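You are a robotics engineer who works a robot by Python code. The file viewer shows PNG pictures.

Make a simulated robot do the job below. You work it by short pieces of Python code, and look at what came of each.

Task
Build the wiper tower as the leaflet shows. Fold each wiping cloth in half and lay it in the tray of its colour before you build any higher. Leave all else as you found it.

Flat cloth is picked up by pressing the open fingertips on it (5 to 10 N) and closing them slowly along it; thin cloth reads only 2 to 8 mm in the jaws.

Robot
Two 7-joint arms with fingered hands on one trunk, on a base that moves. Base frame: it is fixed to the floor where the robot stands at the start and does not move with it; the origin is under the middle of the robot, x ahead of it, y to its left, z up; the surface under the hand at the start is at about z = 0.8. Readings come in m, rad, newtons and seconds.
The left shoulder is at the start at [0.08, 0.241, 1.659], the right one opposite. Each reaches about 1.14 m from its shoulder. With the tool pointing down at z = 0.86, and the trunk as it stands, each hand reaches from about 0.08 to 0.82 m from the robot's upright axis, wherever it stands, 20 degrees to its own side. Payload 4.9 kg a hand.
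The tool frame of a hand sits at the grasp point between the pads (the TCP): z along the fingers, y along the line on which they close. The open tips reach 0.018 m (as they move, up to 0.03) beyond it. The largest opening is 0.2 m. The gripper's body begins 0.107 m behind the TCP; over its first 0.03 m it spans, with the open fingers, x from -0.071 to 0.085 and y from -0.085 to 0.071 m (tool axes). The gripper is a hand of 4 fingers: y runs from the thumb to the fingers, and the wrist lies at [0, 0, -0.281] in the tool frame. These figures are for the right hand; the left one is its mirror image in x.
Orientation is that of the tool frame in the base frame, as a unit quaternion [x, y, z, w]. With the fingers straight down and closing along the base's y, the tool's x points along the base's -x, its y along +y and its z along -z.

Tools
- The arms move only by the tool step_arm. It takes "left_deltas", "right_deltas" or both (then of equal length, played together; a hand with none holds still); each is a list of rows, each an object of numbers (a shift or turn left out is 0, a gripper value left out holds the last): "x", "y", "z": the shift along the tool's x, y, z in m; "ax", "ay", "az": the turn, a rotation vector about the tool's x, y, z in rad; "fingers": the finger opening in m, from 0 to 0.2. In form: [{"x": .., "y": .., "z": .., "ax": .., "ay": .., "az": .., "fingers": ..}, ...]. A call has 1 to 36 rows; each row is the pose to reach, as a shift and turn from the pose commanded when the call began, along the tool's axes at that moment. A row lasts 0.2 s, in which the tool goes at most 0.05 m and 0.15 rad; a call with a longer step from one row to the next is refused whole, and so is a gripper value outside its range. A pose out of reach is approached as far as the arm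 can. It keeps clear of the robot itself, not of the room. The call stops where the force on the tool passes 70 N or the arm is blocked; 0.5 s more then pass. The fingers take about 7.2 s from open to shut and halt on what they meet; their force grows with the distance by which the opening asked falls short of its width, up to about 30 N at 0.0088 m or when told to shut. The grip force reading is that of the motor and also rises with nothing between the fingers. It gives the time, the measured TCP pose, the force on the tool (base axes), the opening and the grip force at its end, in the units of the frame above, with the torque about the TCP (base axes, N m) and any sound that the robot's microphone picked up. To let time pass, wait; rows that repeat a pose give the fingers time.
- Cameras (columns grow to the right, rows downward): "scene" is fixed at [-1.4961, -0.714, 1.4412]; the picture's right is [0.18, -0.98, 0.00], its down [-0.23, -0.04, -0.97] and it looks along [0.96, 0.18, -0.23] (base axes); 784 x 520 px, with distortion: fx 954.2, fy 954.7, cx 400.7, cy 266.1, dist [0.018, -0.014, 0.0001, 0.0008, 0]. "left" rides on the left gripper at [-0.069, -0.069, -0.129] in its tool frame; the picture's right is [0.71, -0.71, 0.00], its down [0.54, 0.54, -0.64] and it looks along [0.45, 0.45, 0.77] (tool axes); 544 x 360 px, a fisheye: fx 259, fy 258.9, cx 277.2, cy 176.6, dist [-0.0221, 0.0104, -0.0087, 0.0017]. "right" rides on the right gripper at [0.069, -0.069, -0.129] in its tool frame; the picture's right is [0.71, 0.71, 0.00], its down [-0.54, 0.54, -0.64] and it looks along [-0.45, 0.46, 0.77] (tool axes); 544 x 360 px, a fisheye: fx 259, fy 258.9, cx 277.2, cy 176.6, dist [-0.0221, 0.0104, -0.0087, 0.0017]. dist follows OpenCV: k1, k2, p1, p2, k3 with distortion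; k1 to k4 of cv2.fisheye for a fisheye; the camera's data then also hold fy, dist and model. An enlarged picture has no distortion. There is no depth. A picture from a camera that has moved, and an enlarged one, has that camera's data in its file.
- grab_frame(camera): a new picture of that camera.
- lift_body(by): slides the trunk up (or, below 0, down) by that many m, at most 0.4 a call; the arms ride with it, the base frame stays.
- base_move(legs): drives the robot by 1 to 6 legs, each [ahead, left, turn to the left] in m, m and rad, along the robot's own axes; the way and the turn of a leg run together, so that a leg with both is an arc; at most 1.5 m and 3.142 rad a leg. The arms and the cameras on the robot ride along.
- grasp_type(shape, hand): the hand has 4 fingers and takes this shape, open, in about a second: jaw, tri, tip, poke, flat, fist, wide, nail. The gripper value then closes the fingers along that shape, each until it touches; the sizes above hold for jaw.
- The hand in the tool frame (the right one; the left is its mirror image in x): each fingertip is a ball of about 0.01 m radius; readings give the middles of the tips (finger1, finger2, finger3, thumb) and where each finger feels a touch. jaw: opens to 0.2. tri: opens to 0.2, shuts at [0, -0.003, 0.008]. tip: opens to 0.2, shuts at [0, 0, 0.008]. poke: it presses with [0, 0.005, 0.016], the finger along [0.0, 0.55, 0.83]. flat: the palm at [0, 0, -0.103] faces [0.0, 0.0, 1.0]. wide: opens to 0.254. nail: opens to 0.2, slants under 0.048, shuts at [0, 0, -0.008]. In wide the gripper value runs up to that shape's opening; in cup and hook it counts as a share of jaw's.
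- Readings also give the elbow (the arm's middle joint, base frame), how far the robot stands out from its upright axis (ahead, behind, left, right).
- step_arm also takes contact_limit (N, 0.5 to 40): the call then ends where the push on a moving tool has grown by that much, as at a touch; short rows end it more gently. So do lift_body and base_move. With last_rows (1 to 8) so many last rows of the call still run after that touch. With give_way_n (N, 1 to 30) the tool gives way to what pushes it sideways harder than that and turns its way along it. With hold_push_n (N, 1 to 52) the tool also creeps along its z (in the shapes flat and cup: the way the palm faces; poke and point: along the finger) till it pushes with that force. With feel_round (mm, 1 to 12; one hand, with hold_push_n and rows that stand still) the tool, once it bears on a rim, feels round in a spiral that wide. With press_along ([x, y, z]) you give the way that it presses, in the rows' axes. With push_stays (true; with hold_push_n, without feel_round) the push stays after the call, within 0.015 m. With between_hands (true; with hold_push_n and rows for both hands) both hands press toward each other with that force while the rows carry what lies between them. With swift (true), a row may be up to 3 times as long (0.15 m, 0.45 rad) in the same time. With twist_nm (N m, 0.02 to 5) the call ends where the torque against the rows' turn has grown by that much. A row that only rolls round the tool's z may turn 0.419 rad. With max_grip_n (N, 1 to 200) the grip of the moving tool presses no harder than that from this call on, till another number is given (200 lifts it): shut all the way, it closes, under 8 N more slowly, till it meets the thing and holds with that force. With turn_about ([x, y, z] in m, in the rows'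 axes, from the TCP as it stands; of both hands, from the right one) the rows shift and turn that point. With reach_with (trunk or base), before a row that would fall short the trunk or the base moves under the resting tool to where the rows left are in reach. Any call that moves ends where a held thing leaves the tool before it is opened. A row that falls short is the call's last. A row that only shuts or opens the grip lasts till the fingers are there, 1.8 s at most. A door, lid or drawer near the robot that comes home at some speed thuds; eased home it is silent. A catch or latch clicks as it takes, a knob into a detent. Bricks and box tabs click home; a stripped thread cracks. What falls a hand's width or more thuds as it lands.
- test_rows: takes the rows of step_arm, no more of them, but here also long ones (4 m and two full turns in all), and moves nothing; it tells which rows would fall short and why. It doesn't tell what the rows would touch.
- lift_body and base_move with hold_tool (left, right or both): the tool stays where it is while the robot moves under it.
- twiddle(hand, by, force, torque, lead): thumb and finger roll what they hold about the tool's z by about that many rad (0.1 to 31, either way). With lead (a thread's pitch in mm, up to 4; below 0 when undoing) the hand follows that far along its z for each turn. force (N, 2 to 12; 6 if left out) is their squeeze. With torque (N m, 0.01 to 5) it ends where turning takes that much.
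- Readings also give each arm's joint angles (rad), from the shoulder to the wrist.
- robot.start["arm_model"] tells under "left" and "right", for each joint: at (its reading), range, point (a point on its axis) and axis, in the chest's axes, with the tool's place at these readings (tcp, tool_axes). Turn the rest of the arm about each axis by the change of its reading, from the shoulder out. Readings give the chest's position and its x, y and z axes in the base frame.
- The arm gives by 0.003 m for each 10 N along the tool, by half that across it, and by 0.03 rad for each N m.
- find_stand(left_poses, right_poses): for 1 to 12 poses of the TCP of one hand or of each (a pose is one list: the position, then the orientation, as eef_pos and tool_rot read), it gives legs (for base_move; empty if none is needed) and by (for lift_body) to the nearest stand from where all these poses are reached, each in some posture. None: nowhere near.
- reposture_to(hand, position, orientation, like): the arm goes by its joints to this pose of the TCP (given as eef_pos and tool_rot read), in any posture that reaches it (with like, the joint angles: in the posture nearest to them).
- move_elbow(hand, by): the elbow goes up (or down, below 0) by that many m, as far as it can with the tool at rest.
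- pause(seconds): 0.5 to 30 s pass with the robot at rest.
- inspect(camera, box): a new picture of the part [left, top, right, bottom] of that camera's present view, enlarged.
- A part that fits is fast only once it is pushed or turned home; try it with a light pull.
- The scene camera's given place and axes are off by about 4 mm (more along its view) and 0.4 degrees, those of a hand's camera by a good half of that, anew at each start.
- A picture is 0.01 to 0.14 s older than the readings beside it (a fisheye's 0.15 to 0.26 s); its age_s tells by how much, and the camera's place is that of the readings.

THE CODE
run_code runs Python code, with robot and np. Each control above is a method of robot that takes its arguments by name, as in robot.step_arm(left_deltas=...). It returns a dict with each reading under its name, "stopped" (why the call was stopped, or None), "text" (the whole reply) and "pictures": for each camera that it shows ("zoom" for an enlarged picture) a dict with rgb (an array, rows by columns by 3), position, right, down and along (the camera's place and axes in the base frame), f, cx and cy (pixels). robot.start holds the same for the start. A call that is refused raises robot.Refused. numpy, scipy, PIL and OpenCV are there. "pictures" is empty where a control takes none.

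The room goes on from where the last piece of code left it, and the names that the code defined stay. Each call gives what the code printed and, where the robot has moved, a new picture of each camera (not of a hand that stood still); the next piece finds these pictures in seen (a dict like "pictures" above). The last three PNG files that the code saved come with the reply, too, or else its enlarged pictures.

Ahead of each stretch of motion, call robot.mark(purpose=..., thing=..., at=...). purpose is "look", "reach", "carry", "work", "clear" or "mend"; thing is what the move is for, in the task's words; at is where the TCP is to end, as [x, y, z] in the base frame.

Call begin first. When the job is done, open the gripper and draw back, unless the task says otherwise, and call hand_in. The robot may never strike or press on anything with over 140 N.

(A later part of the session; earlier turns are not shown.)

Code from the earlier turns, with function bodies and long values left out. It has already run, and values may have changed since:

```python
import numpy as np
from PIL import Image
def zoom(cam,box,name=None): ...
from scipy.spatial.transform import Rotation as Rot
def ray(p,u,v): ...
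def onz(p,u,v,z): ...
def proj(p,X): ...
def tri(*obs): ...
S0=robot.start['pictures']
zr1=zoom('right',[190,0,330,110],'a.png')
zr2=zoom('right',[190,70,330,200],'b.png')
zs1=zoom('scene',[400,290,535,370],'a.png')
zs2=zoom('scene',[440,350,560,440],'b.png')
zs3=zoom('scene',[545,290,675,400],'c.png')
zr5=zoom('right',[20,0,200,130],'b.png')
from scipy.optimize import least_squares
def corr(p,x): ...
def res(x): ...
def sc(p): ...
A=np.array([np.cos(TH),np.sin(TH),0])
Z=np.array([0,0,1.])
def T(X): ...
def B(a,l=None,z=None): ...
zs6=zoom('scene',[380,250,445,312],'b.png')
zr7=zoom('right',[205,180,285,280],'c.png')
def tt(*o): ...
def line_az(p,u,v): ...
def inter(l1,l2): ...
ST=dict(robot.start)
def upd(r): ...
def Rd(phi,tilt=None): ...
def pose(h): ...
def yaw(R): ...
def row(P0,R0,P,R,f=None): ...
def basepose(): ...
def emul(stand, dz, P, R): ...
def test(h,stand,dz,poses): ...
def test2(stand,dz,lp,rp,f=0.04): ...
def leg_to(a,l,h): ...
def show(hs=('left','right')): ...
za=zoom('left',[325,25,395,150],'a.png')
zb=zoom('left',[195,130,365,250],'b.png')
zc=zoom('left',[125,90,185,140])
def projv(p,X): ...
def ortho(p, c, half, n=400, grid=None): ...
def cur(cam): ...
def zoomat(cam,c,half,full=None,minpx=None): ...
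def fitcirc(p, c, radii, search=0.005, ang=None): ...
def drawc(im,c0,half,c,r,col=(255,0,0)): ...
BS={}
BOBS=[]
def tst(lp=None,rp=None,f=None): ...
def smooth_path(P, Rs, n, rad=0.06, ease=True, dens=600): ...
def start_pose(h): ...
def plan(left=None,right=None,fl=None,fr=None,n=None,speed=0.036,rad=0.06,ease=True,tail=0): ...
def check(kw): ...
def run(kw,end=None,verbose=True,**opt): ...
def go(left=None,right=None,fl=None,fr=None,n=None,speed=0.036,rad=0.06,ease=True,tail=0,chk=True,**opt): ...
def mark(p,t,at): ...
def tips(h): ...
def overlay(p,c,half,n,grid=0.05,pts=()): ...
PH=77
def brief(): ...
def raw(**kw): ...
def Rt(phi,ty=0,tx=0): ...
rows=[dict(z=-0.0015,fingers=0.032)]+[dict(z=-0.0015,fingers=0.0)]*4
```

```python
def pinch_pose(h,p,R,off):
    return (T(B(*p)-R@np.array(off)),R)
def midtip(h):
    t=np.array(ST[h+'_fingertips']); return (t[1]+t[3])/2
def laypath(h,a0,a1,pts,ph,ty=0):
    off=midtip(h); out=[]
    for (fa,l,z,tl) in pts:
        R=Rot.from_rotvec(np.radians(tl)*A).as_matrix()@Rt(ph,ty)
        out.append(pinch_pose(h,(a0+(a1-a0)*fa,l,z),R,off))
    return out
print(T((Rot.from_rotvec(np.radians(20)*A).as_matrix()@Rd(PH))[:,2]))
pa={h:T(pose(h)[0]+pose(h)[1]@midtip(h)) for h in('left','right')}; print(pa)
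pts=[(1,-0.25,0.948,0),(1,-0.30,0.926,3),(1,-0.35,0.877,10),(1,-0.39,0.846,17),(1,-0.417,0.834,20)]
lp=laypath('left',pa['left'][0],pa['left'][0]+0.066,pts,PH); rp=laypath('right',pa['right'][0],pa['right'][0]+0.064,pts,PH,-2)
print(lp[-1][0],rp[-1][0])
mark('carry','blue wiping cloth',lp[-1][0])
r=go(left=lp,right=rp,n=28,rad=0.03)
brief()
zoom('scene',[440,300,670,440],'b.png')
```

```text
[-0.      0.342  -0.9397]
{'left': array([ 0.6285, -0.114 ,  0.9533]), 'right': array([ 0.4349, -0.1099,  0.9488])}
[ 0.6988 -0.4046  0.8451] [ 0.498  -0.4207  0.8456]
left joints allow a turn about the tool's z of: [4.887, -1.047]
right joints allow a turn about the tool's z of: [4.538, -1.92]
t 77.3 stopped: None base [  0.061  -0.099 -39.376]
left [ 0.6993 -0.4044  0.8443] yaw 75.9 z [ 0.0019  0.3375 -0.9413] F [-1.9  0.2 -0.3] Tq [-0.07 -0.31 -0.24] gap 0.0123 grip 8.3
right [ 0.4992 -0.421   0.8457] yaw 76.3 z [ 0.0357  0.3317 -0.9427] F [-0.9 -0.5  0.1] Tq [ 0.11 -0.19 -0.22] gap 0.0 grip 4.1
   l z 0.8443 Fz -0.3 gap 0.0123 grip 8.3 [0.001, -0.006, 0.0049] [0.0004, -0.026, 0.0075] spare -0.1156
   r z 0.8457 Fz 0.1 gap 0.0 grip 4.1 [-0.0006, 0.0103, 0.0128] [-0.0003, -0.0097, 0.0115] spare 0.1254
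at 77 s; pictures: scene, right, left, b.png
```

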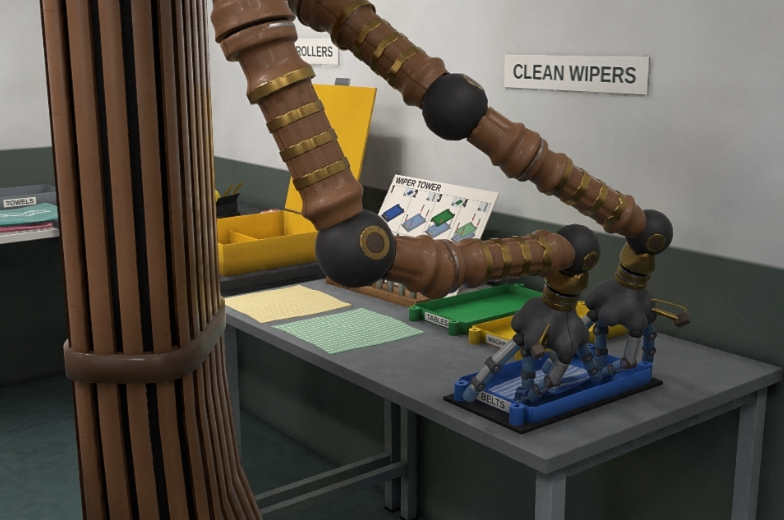

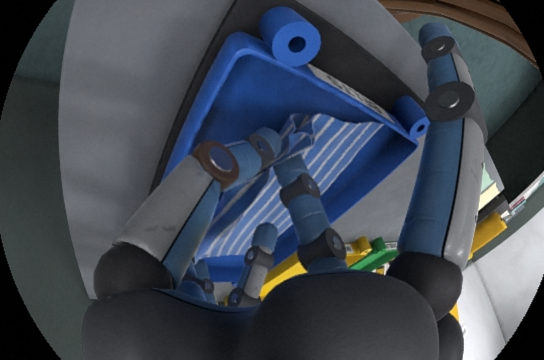

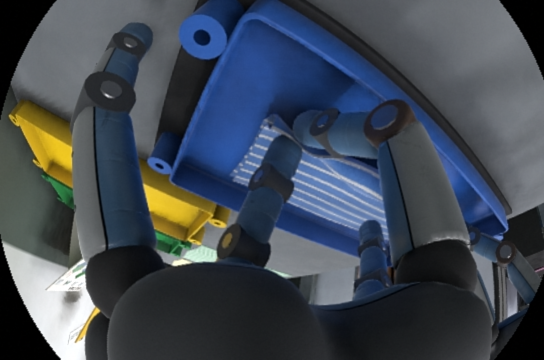

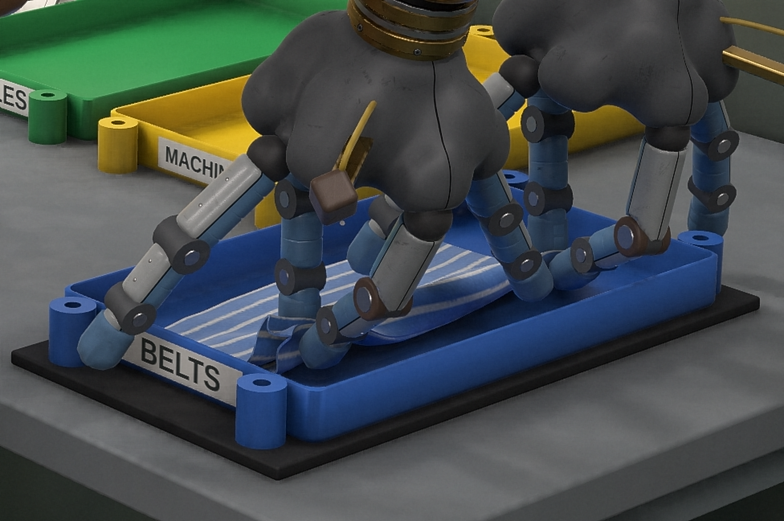

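```python
zl_=zoom('left',[140,20,420,290]); zr_=zoom('right',[170,30,440,290])
Image.fromarray(np.hstack([overlay(zl_,(0.66,-0.385,0.814),0.12,540,0.025,tips('left')),overlay(zr_,(0.53,-0.385,0.814),0.12,540,0.025,tips('right'))])).save('a.png')
Image.fromarray(np.hstack([zl_['rgb'],zr_['rgb']])).save('b.png')
```

```text
at 77 s; pictures: a.png, b.png
```

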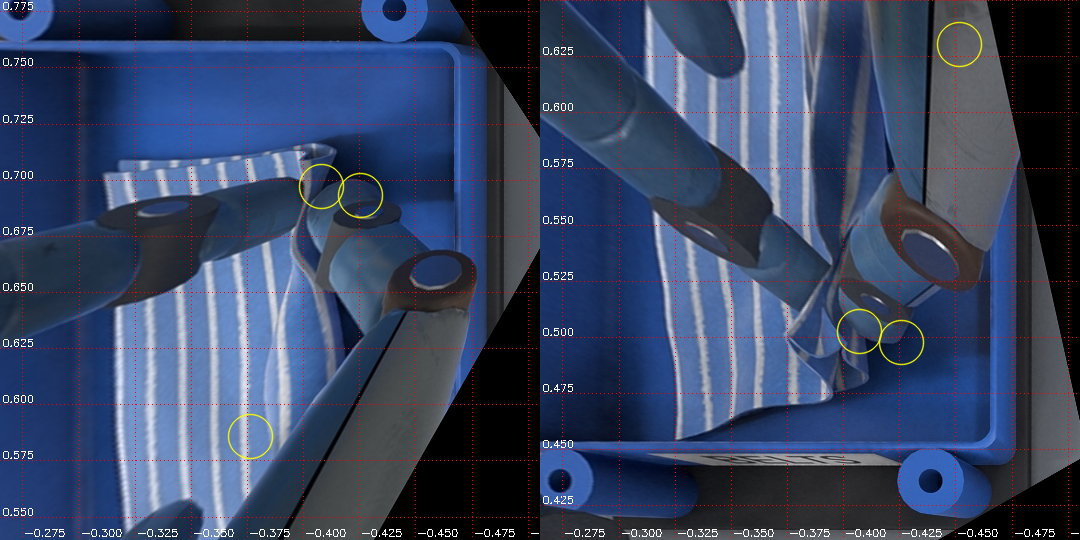

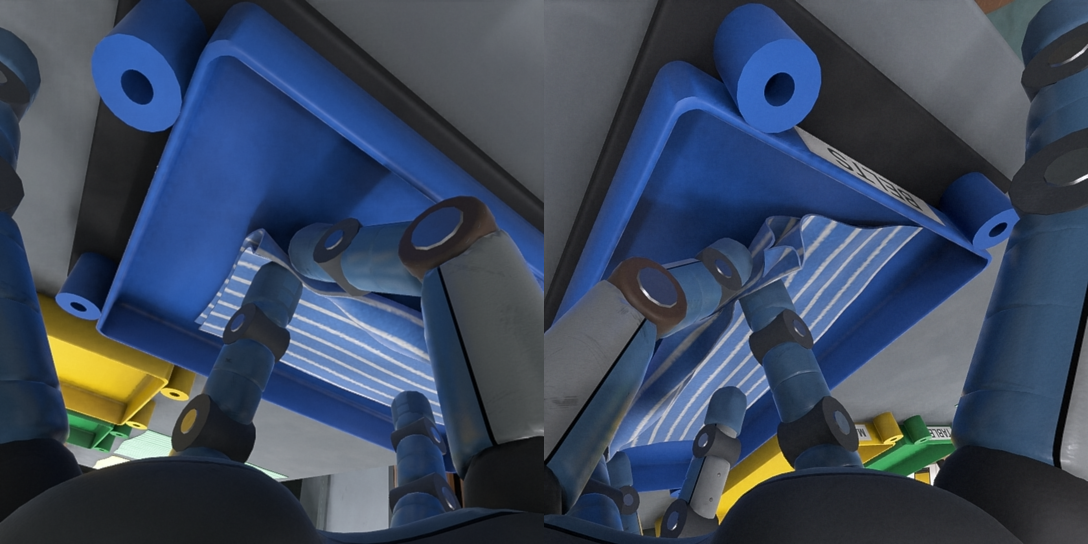

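```python
Pl,Rl=pose('left');Pr,Rr=pose('right'); pl_=T(Pl); pr_=T(Pr)
mark('clear','blue wiping cloth',pl_+[0,0,0.1])
r=go(left=[(pl_+[0,-0.006,0.003],Rl)],right=[(pr_+[0,-0.002,0.003],Rr)],fl=0.045,fr=0.045,n=5,max_grip_n=200)
brief()
zoom('scene',[440,300,670,440],'b.png')
r=go(left=[(pl_+[0,-0.01,0.04],Rl),(pl_+[0.0,0.0,0.11],Rd(PH))],right=[(pr_+[0,-0.006,0.04],Rr),(pr_+[-0.02,-0.02,0.11],Rd(PH))],n=9)
zoom('scene',[440,330,670,440],'c.png')
```

```text
left joints allow a turn about the tool's z of: [4.887, -1.047]
right joints allow a turn about the tool's z of: [4.538, -1.92]
t 78.8 stopped: None base [  0.061  -0.099 -39.376]
left [ 0.6994 -0.4108  0.8464] yaw 75.9 z [ 0.0019  0.3375 -0.9413] F [-1.6  1.4 -1.3] Tq [-0.25 -0.27 -0.06] gap 0.0454 grip 0.0
right [ 0.5007 -0.4224  0.8489] yaw 76.3 z [ 0.0352  0.3335 -0.9421] F [-0.8 -0.3 -1. ] Tq [ 0.2  -0.24 -0.22] gap 0.0458 grip 0.0
   l z 0.8464 Fz -1.3 gap 0.0454 grip 0.0 [0.0, 0.0322, 0.0078] [0.0005, -0.0323, 0.0077] spare -0.1458
   r z 0.8489 Fz -1.0 gap 0.0458 grip 0.0 [0.0001, 0.0326, 0.0078] [0.0001, -0.0319, 0.0075] spare 0.1426
left joints allow a turn about the tool's z of: [0.524, -1.745]
right joints allow a turn about the tool's z of: [4.538, -2.618]
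t 81.1 stopped: None base [  0.061  -0.099 -39.376]
left [ 0.6995 -0.4042  0.9541] yaw 76.8 z [ 0.0039  0.001  -1.    ] F [-0.6  0.  -0.9] Tq [-0.09 -0.17  0.05] gap 0.0454 grip 0.0
right [ 0.4806 -0.4411  0.956 ] yaw 77.2 z [ 0.0049 -0.0029 -1.    ] F [-1.3 -0.3 -1.7] Tq [ 0.12 -0.36 -0.23] gap 0.046 grip 0.0
at 81 s; pictures: scene, right, left, b.png, c.png
```

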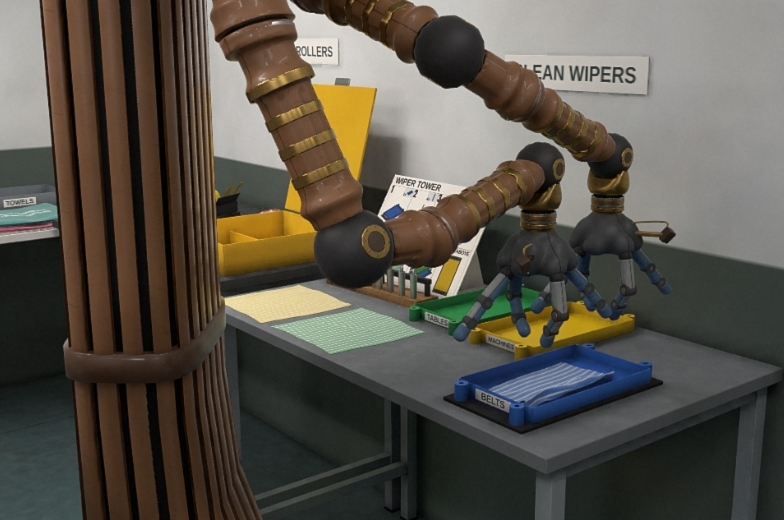

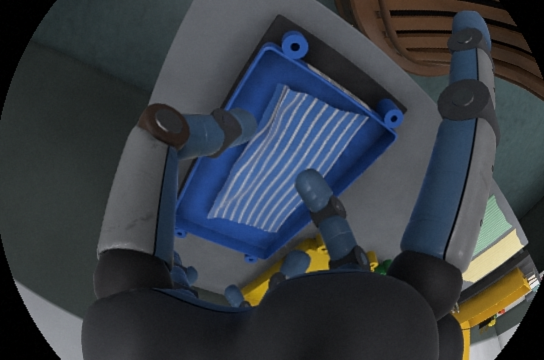

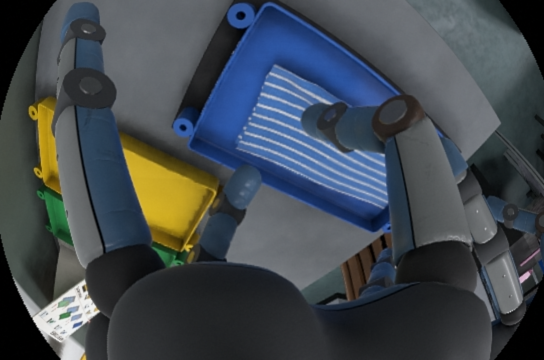

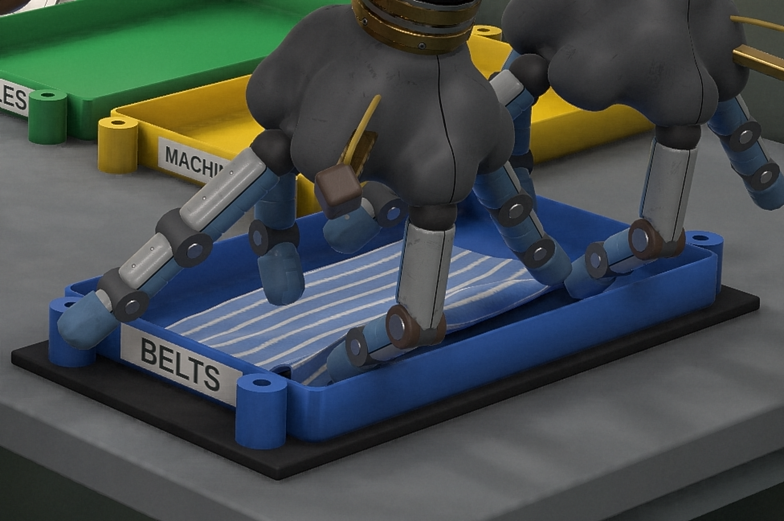

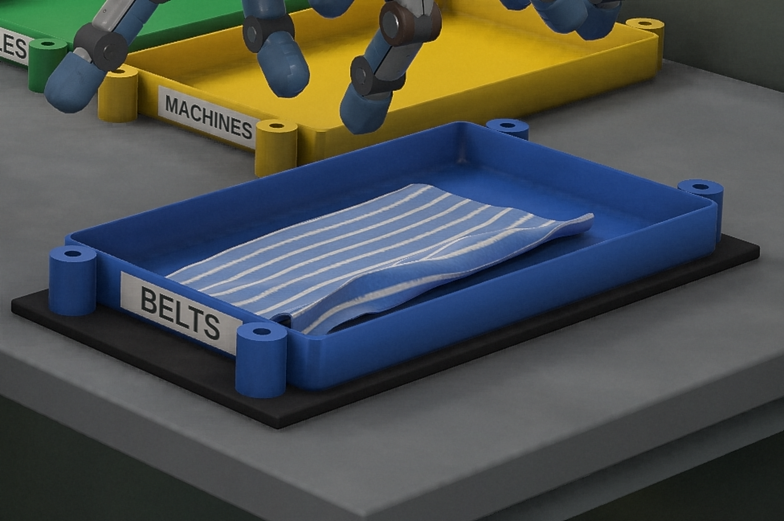

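```python
pl=cur('left');pr=cur('right')
zl_=zoom('left',[170,0,420,250]); zr_=zoom('right',[170,20,420,280])
Image.fromarray(np.hstack([overlay(zl_,(0.6,-0.385,0.814),0.18,540,0.05),overlay(zr_,(0.6,-0.385,0.814),0.18,540,0.05)])).save('a.png')
zoom('right',[240,70,330,150],'b.png')
ims=[]
for cam,p,names in(('left',pl,('FL','FR')),('right',pr,('NL','NR'))):
    for n in names:
        c=BS[n]; z=zoomat(cam,c,0.02,p); X,s=fitcirc(z,c,[0.0044,0.0123],0.008); print(cam,n,X,s)
        BOBS.append((n,z,projv(z,B(X))))
        im=ortho(z,c,0.022,250); drawc(im,c,0.022,X,0.0044); drawc(im,c,0.022,X,0.0123); ims.append(im)
Image.fromarray(np.hstack(ims)).save('c.png')
```

```text
left FL [ 0.7717 -0.3172  0.8365] 22.26011905409338
left FR [ 0.7714 -0.4562  0.8365] 24.288042155600163
right NL [ 0.432  -0.3155  0.8365] 19.899807068608133
right NR [ 0.4318 -0.4533  0.8365] 23.051788351312474
at 81 s; pictures: a.png, b.png, c.png
```

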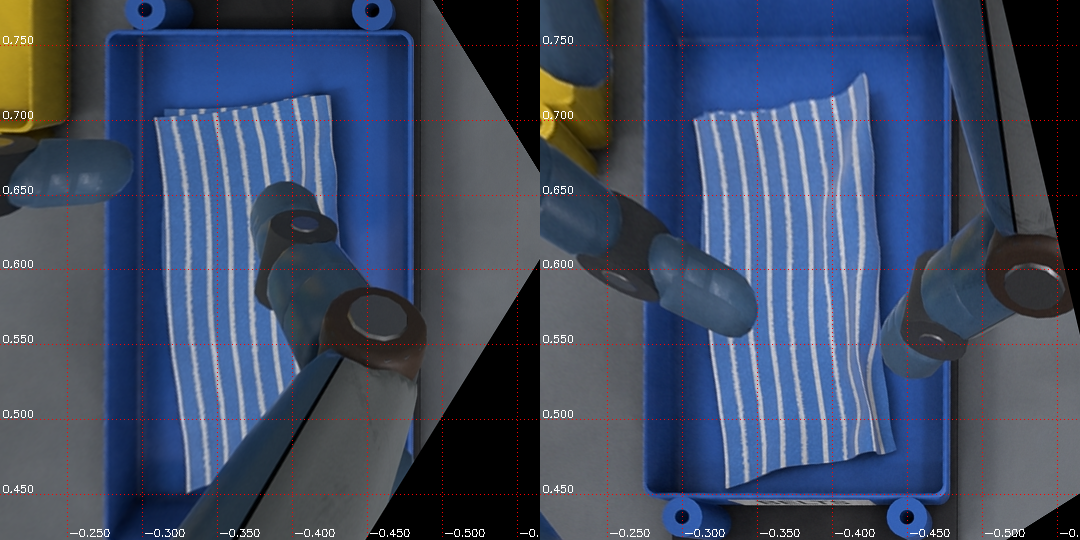

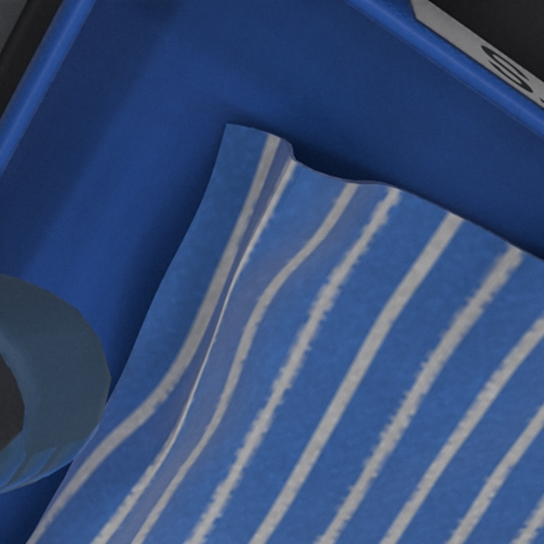

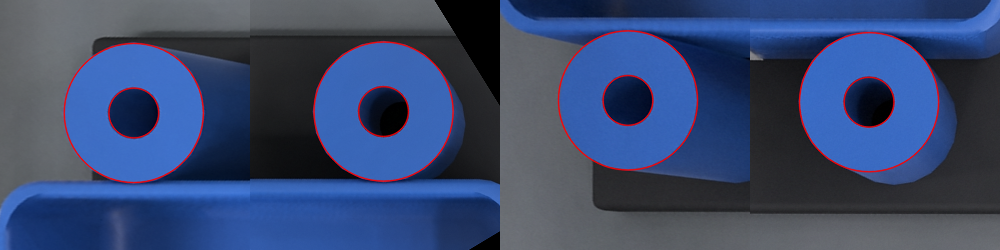

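```python
def camname(p):
    if abs(p['position'][0]+1.4961)<1e-3: return 'scene'
    return p.get('cam')
def tag(p,cam,stand=1): p['cam']=cam; p['stand']=stand; return p
OB=[]
def addob(name,p,uv,cam,stand=1,sig=1.0): OB.append((name,tag(p,cam,stand),np.array(uv,float),sig))
def autoob(name,p,c,cam,stand=1,search=0.008,radii=(0.0044,0.0123)):
    X,s=fitcirc(p,np.array(c,float),radii,search); print(name,cam,X,round(s,1))
    if s>11: addob(name,p,projv(p,B(X)),cam,stand)
    return X
for i,(n,z,uv) in enumerate(BOBS):
    if n=='gNR': continue
    cam='right' if i in(6,9,10) else 'left'
    addob(n if n[0] in 'yg' else 'b'+n,z,uv,cam)
autoob('bNR',za,BS['NR'],'left');autoob('bNL',za,BS['NL'],'left');autoob('bFL',zc,BS['FL'],'left')
autoob('yNL',zb,(0.684,-0.072,0.828),'left');autoob('yNR',zb,(0.684,-0.212,0.828),'left');autoob('gNR',zb,(0.69,0.002,0.828),'left')
autoob('yNL',zr1,(0.685,-0.07,0.828),'right',0);autoob('gNR',zr1,(0.69,0.003,0.828),'right',0);autoob('gNL',zr2,(0.69,0.142,0.828),'right',0)
autoob('yFR',zr5,(1.028,-0.21,0.828),'right',0);autoob('yFL',zr5,(1.028,-0.07,0.828),'right',0)
for n,p,uv in [('gNL',zs1,(83,132)),('gNR',zs1,(314,210.5)),('yNL',zs1,(433,258)),('yNR',zs1,(703,350)),('bNL',zs2,(168,191)),('bNR',zs2,(488.5,323.5)),('bFL',zs3,(292,262)),('bFR',zs3,(560,347.5)),('yFR',zs3,(482,121)),('yFL',zs3,(259,59)),('gFR',zs3,(157,28))]:
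    addob(n,p,uv,'scene',0)
def cc(p,x):
    q=dict(p); R=np.array([p['right'],p['down'],p['along']]).T
    R2=R@Rot.from_rotvec(x[:3]).as_matrix(); q['right'],q['down'],q['along']=R2.T; q['position']=np.array(p['position'])+R@x[3:6]; return q
def sock(tr,dims,n):
    sa=dims[0]/2*(1 if n[0]=='F' else -1); sl=dims[1]/2*(1 if n[1]=='L' else -1); c,s=np.cos(tr[2]),np.sin(tr[2])
    return np.array([tr[0]+c*sa-s*sl,tr[1]+s*sa+c*sl,tr[3]])
def unpack(x):
    return dict(left=x[0:6],right=x[6:12],scene=x[12:18],dims=x[18:20],b=x[20:24],g=np.r_[x[24:27],x[30]],y=np.r_[x[27:30],x[30]])
def resBA(x,det=False):
    U=unpack(x); r=[]
    for n,p,uv,sig in OB:
        X=B(sock(U[n[0]],U['dims'],n[1:])); o,d=ray(cc(p,U[p['cam']]),*uv); D=(X-o)@d; e=(X-o)-d*D
        s=(0.0005 if p['cam']=='scene' else np.hypot(0.0005,0.002*D))*sig
        r+=list(e/s)
        if det: print(n,p['cam'],np.round(T(e)*1000,1))
    r+=list(x[0:3]/0.003)+list(x[3:6]/0.002)+list(x[6:9]/0.003)+list(x[9:12]/0.002)+list(x[12:15]/0.006)+list(x[15:18]/0.005)
    r.append((x[30]-0.828)/0.002)
    return np.array(r)
x0=np.r_[np.zeros(18),0.342,0.139,0.6,-0.385,0,0.8365,0.862,0.072,0,0.857,-0.14,0,0.828]
sol=least_squares(resBA,x0); U=unpack(sol.x); XBA=sol.x
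for k,v in U.items(): print(k,v)
resBA(sol.x,True);
```

```text
bNR left [ 0.4273 -0.4553  0.8365] 17.7
bNL left [ 0.4274 -0.3159  0.8365] 14.4
bFL left [ 0.7697 -0.3165  0.8365] 17.6
yNL left [ 0.6817 -0.0742  0.828 ] 12.3
yNR left [ 0.6813 -0.2143  0.828 ] 13.5
gNR left [ 0.6873 -0.0008  0.828 ] 9.0
yNL right [ 0.6853 -0.0697  0.828 ] 18.2
gNR right [0.6907 0.0029 0.828 ] 13.0
gNL right [0.691  0.1414 0.828 ] 12.2
yFR right [ 1.0285 -0.2099  0.828 ] 11.9
yFL right [ 1.0284 -0.0704  0.828 ] 9.8
left [-0.0003 -0.0011 -0.0009 -0.0024  0.0003  0.0001]
right [ 0.0006  0.001   0.001   0.0004 -0.0013 -0.0024]
scene [-0.0043 -0.0036  0.0025 -0.0018  0.0005 -0.0004]
dims [0.344  0.1399]
b [ 0.6017 -0.3839 -0.001   0.8347]
g [ 0.862   0.0706 -0.0006  0.827 ]
y [ 0.8564 -0.1424 -0.0006  0.827 ]
bNL left [ 0.  -0.4 -0.3]
bNR left [-0.1 -0.4 -0. ]
bFL left [ 0.1 -0.5 -0.2]
bFR left [ 0.3 -0.4  0.1]
yNL left [0.1 0.1 0.1]
bNL right [-0.2 -0.2  0.1]
bFL left [-0.1 -0.  -0. ]
bFR left [0.  0.2 0. ]
bNL right [-0.1  0.4  0.3]
bNR right [ 0.1 -0.1 -0. ]
bNR left [0.2 0.6 0. ]
bNL left [0.3 0.4 0.1]
bFL left [-0.2  0.5  0.2]
yNL left [-0.5 -0.2 -0.3]
yNR left [-0.3  0.2  0.1]
yNL right [ 0.1 -0.4 -0.1]
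gNR right [ 0.2 -0.3 -0.1]
gNL right [-0.   0.2  0.2]
yFR right [-0.3  0.3 -0.4]
gNL scene [-0.1  0.  -0. ]
gNR scene [-0.1  0.  -0.1]
yNL scene [ 0.1 -0.   0.1]
yNR scene [-0.   0.   0.1]
bNL scene [ 0.  -0.1 -0.1]
bNR scene [0.  0.  0.1]
bFL scene [-0.  -0.1 -0.2]
bFR scene [-0.1  0.1 -0. ]
yFR scene [ 0.2 -0.2  0.1]
yFL scene [-0.1  0.1 -0.2]
gFR scene [ 0.1 -0.   0.2]
at 81 s; pictures: none, as the robot has not moved
```

```python
def K(p,cam): return cc(p,U[cam])
print('post1',tt((K(zs6,'scene'),400,206),(K(zr7,'right'),262,235)))
print('post2',tt((K(zs6,'scene'),301.5,180),(K(zr7,'right'),288,303)))
print('post3',tt((K(zs6,'scene'),206,156),(K(zr7,'right'),311,364)))
print('post4',tt((K(zs6,'scene'),113,132),(K(zr7,'right'),332,420)))
print('post5',tt((K(zs6,'scene'),22,110),(K(zr7,'right'),351,472)))
def sc(p): return cc(p,U['scene'])
ps=sc(S0['scene'])
for P in [(0.0,-0.62,1.0),(0.05,-0.62,1.0),(0.08,-0.62,1.15),(0.1,-0.6,1.2),(0.2,-0.65,1.2)]:
    print(P,projv(ps,B(*P)),projv(ps,B(*P)+0.28*Z),tst(rp=[((0.3,-0.55,1.02),Rd(70)),(P,Rd(60))])[:200])
print([projv(ps,B(0.43,-0.314,z)) for z in (0.83,0.93,1.02)])
for ph in (139.4,49.4):
    print(ph,tst(lp=[((0.68,0,1.0),Rd(100)),((0.763,0.235,0.95),Rd(ph)),((0.763,0.235,0.874),Rd(ph)),((0.742,0.53,0.95),Rd(ph)),((0.742,0.53,0.874),Rd(ph))]))
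```

```text
post1 (array([0.7636, 0.2336, 0.8773]), np.float64(0.0004))
post2 (array([0.7601, 0.275 , 0.8776]), np.float64(0.0006))
post3 (array([0.7569, 0.3167, 0.8774]), np.float64(0.0007))
post4 (array([0.7537, 0.3585, 0.8775]), np.float64(0.0007))
post5 (array([0.7507, 0.4011, 0.8773]), np.float64(0.0002))
(0.0, -0.62, 1.0) [369.6724 401.4983] [367.093  177.8129] every row is in reach
(0.05, -0.62, 1.0) [401.1699 392.3833] [400.4361 174.0245] every row is in reach
(0.08, -0.62, 1.15) [419.4694 274.6968] [419.8407  46.1888] every row is in reach
(0.1, -0.6, 1.2) [421.6801 231.2957] [422.1981   3.3008] right hand would fall short: row 2 (row 2: joint 4 at its end (1 is at the shoulder); short by 0.039 m and 0.017 rad; the last pose is in reach with the trunk moved by 0.05 m; with reach_with the robo
(0.2, -0.65, 1.2) [505.6451 227.5427] [510.9323   3.5446] every row is in reach
[array([461.4729, 385.5321]), array([462.1046, 332.4307]), array([462.6981, 283.3969])]
139.4 every row is in reach
49.4 every row is in reach
at 81 s; pictures: scene
```

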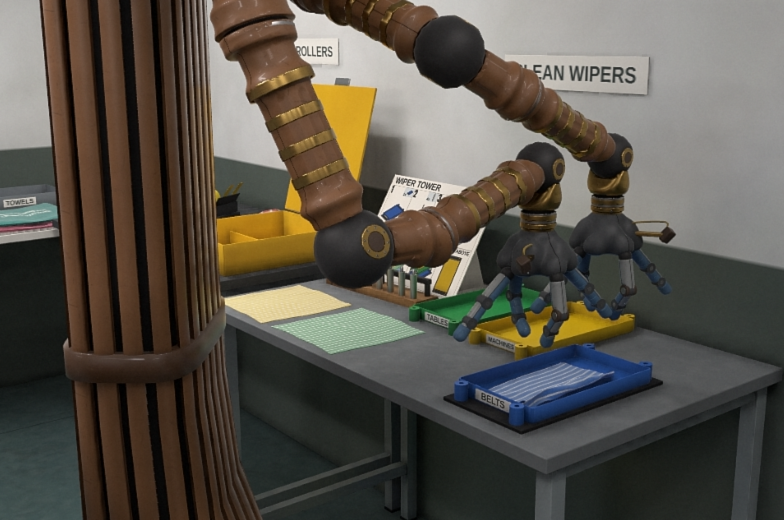

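```python
POST=[np.array([0.7634,0.2333])+i*0.042*np.array([-np.sin(np.radians(4.4)),np.cos(np.radians(4.4))]) for i in range(8)]
print(np.array(POST))
PP=139.4
mark('reach','post',(*POST[0],0.874))
r=upd(robot.grasp_type(shape='jaw',hand='left'))
r=go(left=[((0.70,-0.3,0.975),Rd(82)),((0.74,0.17,0.975),Rd(PP-6)),((*POST[0],0.96),Rd(PP)),((*POST[0],0.925),Rd(PP))],right=[((0.40,-0.53,1.04),Rd(68)),((0.27,-0.66,1.19),Rd(52))],fl=0.03,n=30)
print(ST['left_fingertips'])
```

```text
[[0.7634 0.2333]
 [0.7602 0.2752]
 [0.757  0.3171]
 [0.7537 0.3589]
 [0.7505 0.4008]
 [0.7473 0.4427]
 [0.7441 0.4846]
 [0.7408 0.5264]]
left joints allow a turn about the tool's z of: [4.887, -2.094]
right joints allow a turn about the tool's z of: [3.665, -2.443]
t 89.0 stopped: None base [  0.061  -0.099 -39.376]
left [0.7635 0.2338 0.9246] yaw 139.2 z [ 0.  0. -1.] F [-1.1  0.1  1.5] Tq [-0.07 -0.22  0.14] gap 0.0296 grip 0.1
right [ 0.2723 -0.6606  1.1909] yaw 52.3 z [-0.0039 -0.0021 -1.    ] F [ 1.1  0.6 -0.3] Tq [-0.02  0.13 -0.03] gap 0.046 grip 0.0
[[-0.0248, 0.0006, 0.0081], [0.0, 0.0251, 0.0084], [0.0254, 0.0006, 0.0075], [-0.0001, -0.0256, 0.008]]
at 89 s; pictures: scene, right, left
```

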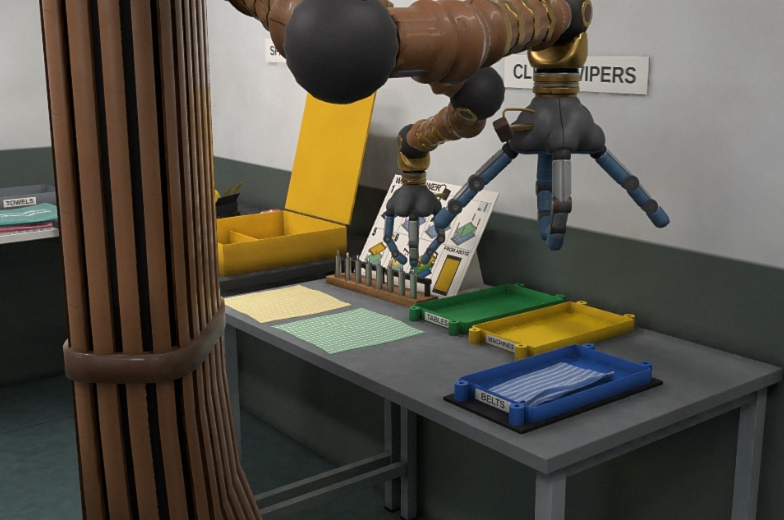

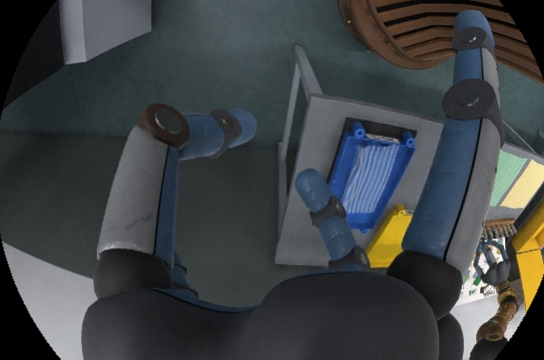

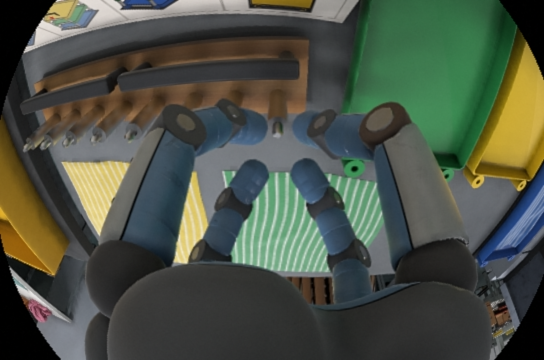

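```python
pl=cur('left'); ims=[]
def meas(cam,c,radii,half=0.016,search=0.005,full=None,ang=None,ims=None):
    c=np.array(c,float); z=zoomat(cam,c,half,K(full,cam) if (full is not None and cam!='scene') else full); zk=K(z,cam)
    X,s=fitcirc(zk,c,radii,search,ang)
    if ims is not None:
        im=ortho(zk,c,half,250)
        for r_ in radii: drawc(im,c,half,X,r_)
        ims.append(im)
    return X,s,z
X,s,zp1=meas('left',(*POST[0],0.8775),[0.008],full=pl,ims=ims); print(X,s)
X,s,z=meas('left',(*POST[3],0.8775),[0.008],full=pl,ims=ims); print(X,s)
for n in('NL','NR'):
    X,s,z=meas('left',sock(U['g'],U['dims'],n),[0.0044,0.0123],full=pl,ims=ims); print(n,X,s)
    if s>11: addob('g'+n,z,projv(K(z,'left'),B(X)),'left')
Image.fromarray(np.hstack(ims)).save('a.png')
zh=zoom('left',[100,20,330,150]); zh2=zoom('left',[15,40,170,160])
Image.fromarray(np.hstack([zh['rgb'],zp1['rgb']])).save('b.png')
Image.fromarray(np.hstack([ortho(K(zh,'left'),(0.79,0.3,0.862),(0.06,0.11),360,0.02),ortho(K(pl,'left'),(0.85,0.15,0.827),(0.12,0.1),360,0.02)])).save('c.png')
```

```text
[0.7654 0.2356 0.8775] 5.292786563983337
[0.7559 0.3597 0.8775] 5.1371716425213
NL [0.6901 0.1415 0.827 ] 19.152782526327094
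NR [0.69   0.0021 0.827 ] 13.532648581140332
at 89 s; pictures: a.png, b.png, c.png
```

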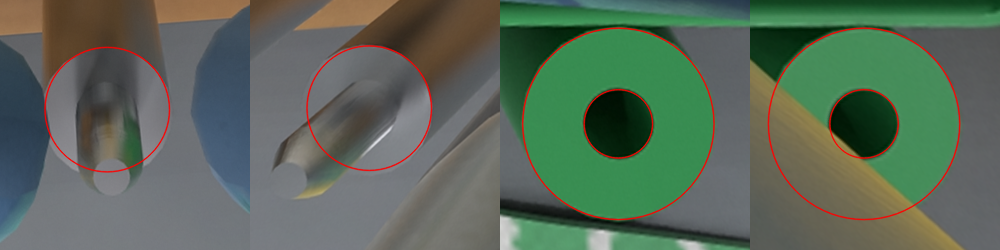

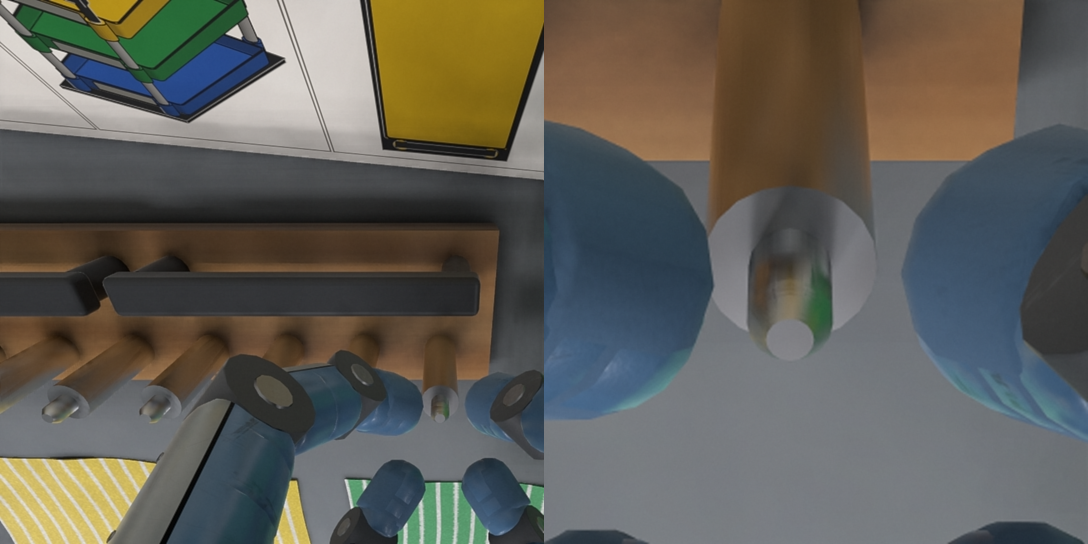

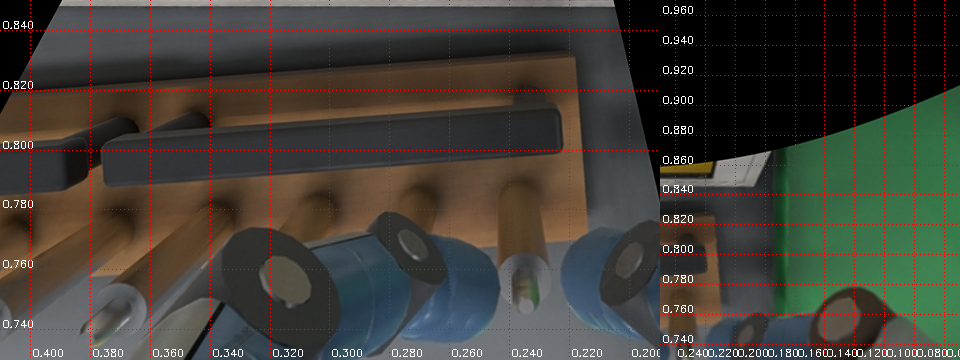

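```python
X,e=tri((K(zp1,'left'),248.5,265),(sc(zs6),400,206)); print(T(X),e, T(onz(K(zp1,'left'),248.5,265,0.8775)))
X,e=tri((K(zp1,'left'),246.5,339),(sc(zs6),399,159)); print(T(X),e)
POST=[np.array([0.7642,0.2350])+i*0.0419*np.array([-np.sin(np.radians(4.4)),np.cos(np.radians(4.4))]) for i in range(8)]
r=go(left=[((*POST[0],0.874),Rd(PP))],n=5)
mark('work','post',(*POST[0],0.874))
rows=[dict(fingers=0.0)]*2
r=raw(left_deltas=rows,max_grip_n=200)
print(ST['left_fingertips']); show(['left'])
zoom('left',[215,90,345,220],'a.png'); zoom('scene',[380,235,445,305],'b.png')
```

```text
[0.7647 0.2354 0.8771] [6.215607538059423e-05, 6.215607538061547e-05] [0.765  0.2354 0.8775]
[0.7647 0.2357 0.891 ] [0.0001663233845685008, 0.00016632338456854494]
left joints allow a turn about the tool's z of: [4.887, -2.094]
t 90.4 stopped: None base [  0.061  -0.099 -39.376]
left [0.7641 0.235  0.8729] yaw 139.2 z [ 0.  0. -1.] F [-0.2  0.1  0.8] Tq [-0.02 -0.18 -0.07] gap 0.0296 grip 0.0
t 91.9 None ['left_touch: [[-0.0076, 0.0, 0.0078], [0.0002, 0.0102, 0.0066], [0.0089, -0.0001, 0.0072], [-0.0002, -0.0062, 0.007]]']
   l z 0.8733 Fz 1.0 gap 0.0116 grip 30.2 [0.0001, 0.016, 0.0069] [-0.0003, -0.0132, 0.0068] spare -0.0144
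   r z 1.1909 Fz -0.2 gap 0.046 grip 0.1 [0.0001, 0.0326, 0.0078] [0.0001, -0.0319, 0.0075] spare 0.1458
[[-0.0144, -0.0003, 0.0083], [0.0001, 0.016, 0.0069], [0.015, -0.0006, 0.0084], [-0.0003, -0.0132, 0.0068]]
t 91.9 stopped: None base [  0.061  -0.099 -39.376]
left [0.7643 0.2351 0.8733] yaw 139.2 z [ 0.  0. -1.] F [-0.2  0.7  1. ] Tq [-0.14 -0.19 -0.09] gap 0.0116 grip 30.2
at 92 s; pictures: scene, left, a.png, b.png
```

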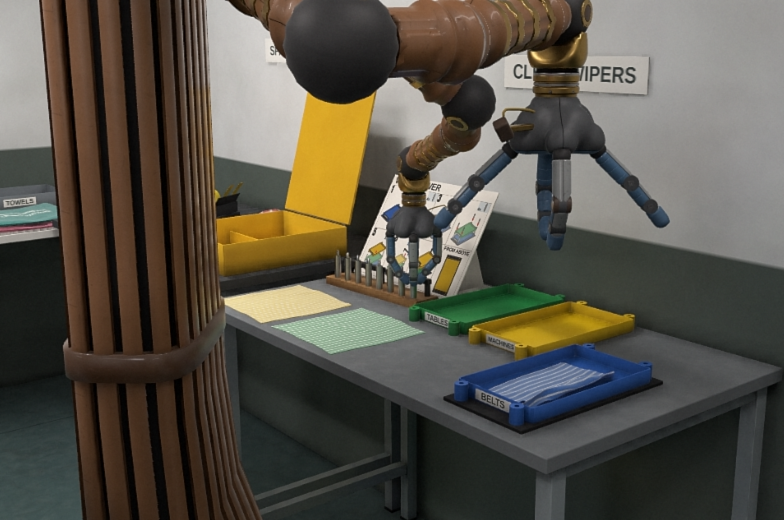

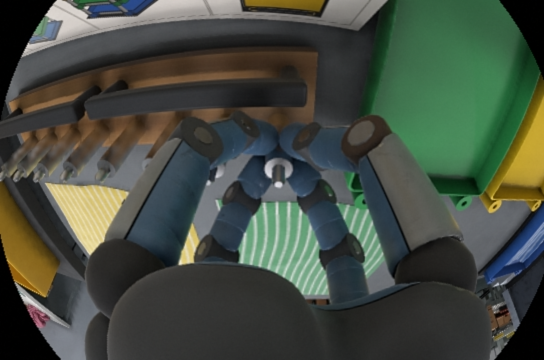

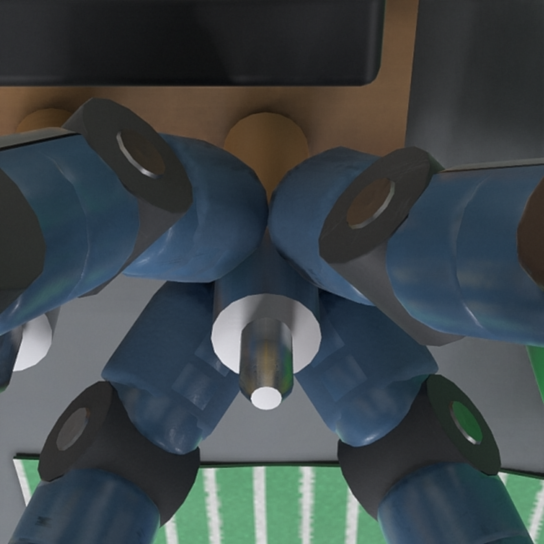

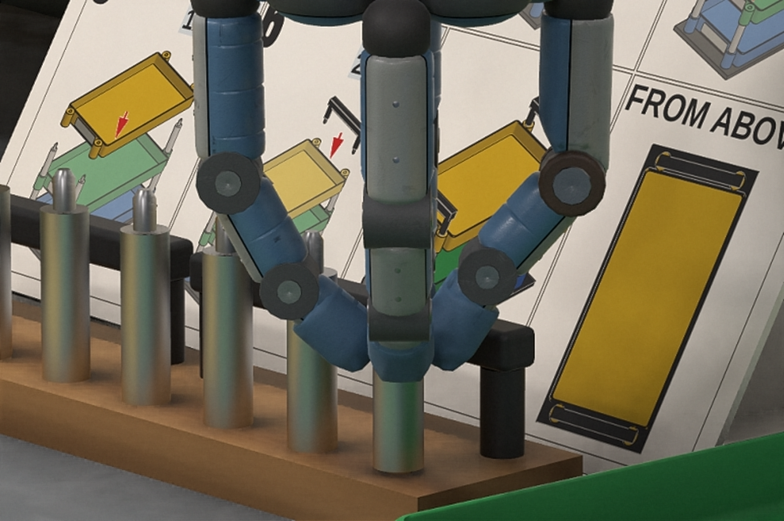

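```python
SB={n:sock(U['b'],U['dims'],n) for n in('FR','NR','FL','NL')}; print(SB)
PI=90
def carry_post(i,S,ph=PI,zc=None,hover=0.008):
    P,R=pose('left'); p=T(P); hang=p[2]-0.8035
    zc=zc or S[2]+hang+0.05
    mark('carry','post',(S[0],S[1],S[2]+hang-0.014))
    r=go(left=[(p+[0,0,0.028],R)],n=5,ease=False,contact_limit=None) if False else None
    kw,end=plan(left=[(p+[0,0,0.03],R)],n=4)
    r=run(kw,end)
    return r,hang
r,hang=carry_post(0,SB['FR'])
S=SB['FR']
if r['stopped'] is None:
    r=go(left=[((0.755,0.225,0.96),Rd(PP-3)),((S[0]-0.01,S[1]+0.08,0.96),Rd(PI+3)),((S[0],S[1],0.95),Rd(PI)),((S[0],S[1],S[2]+hang+0.008),Rd(PI))],rad=0.04)
print(ST['left_fingertips'])
zl_=zoom('left',[235,60,325,200],'a.png'); zs_=zoomat('scene',S+[0,0,0.03],0.05); Image.fromarray(zs_['rgb']).save('b.png')
```

```text
{'FR': array([ 0.7736, -0.454 ,  0.8347]), 'NR': array([ 0.4296, -0.4536,  0.8347]), 'FL': array([ 0.7738, -0.3141,  0.8347]), 'NL': array([ 0.4297, -0.3137,  0.8347])}
left_touch: [[-0.0081, -0.0003, 0.008], [0.0008, 0.01, 0.0071], [0.0091, -0.0006, 0.0084], [-0.0002, -0.0072, 0.0065]]
left joints allow a turn about the tool's z of: [4.887, -2.094]
t 93.0 stopped: None base [  0.061  -0.099 -39.376]
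left [0.7644 0.2351 0.9037] yaw 139.2 z [ 0.0014  0.0014 -1.    ] F [-1.9 -0.5 -1.1] Tq [-0.03 -0.53  0.08] gap 0.0116 grip 29.8
left_touch: [[-0.0084, -0.0004, 0.0079], [0.0, 0.0089, 0.0065], [0.0078, 0.0006, 0.0078], [-0.0002, -0.0069, 0.0069]]
left joints allow a turn about the tool's z of: [4.887, -1.222]
t 98.5 stopped: None base [  0.061  -0.099 -39.376]
left [ 0.7751 -0.4552  0.9126] yaw 90.4 z [ 0.0012  0.0026 -1.    ] F [-0.4 -0.2  0.6] Tq [-0.   -0.25  0.01] gap 0.0116 grip 30.1
[[-0.015, -0.0003, 0.0078], [0.0001, 0.016, 0.0069], [0.015, -0.0006, 0.0084], [-0.0002, -0.0138, 0.0076]]
at 98 s; pictures: scene, left, a.png, b.png
```

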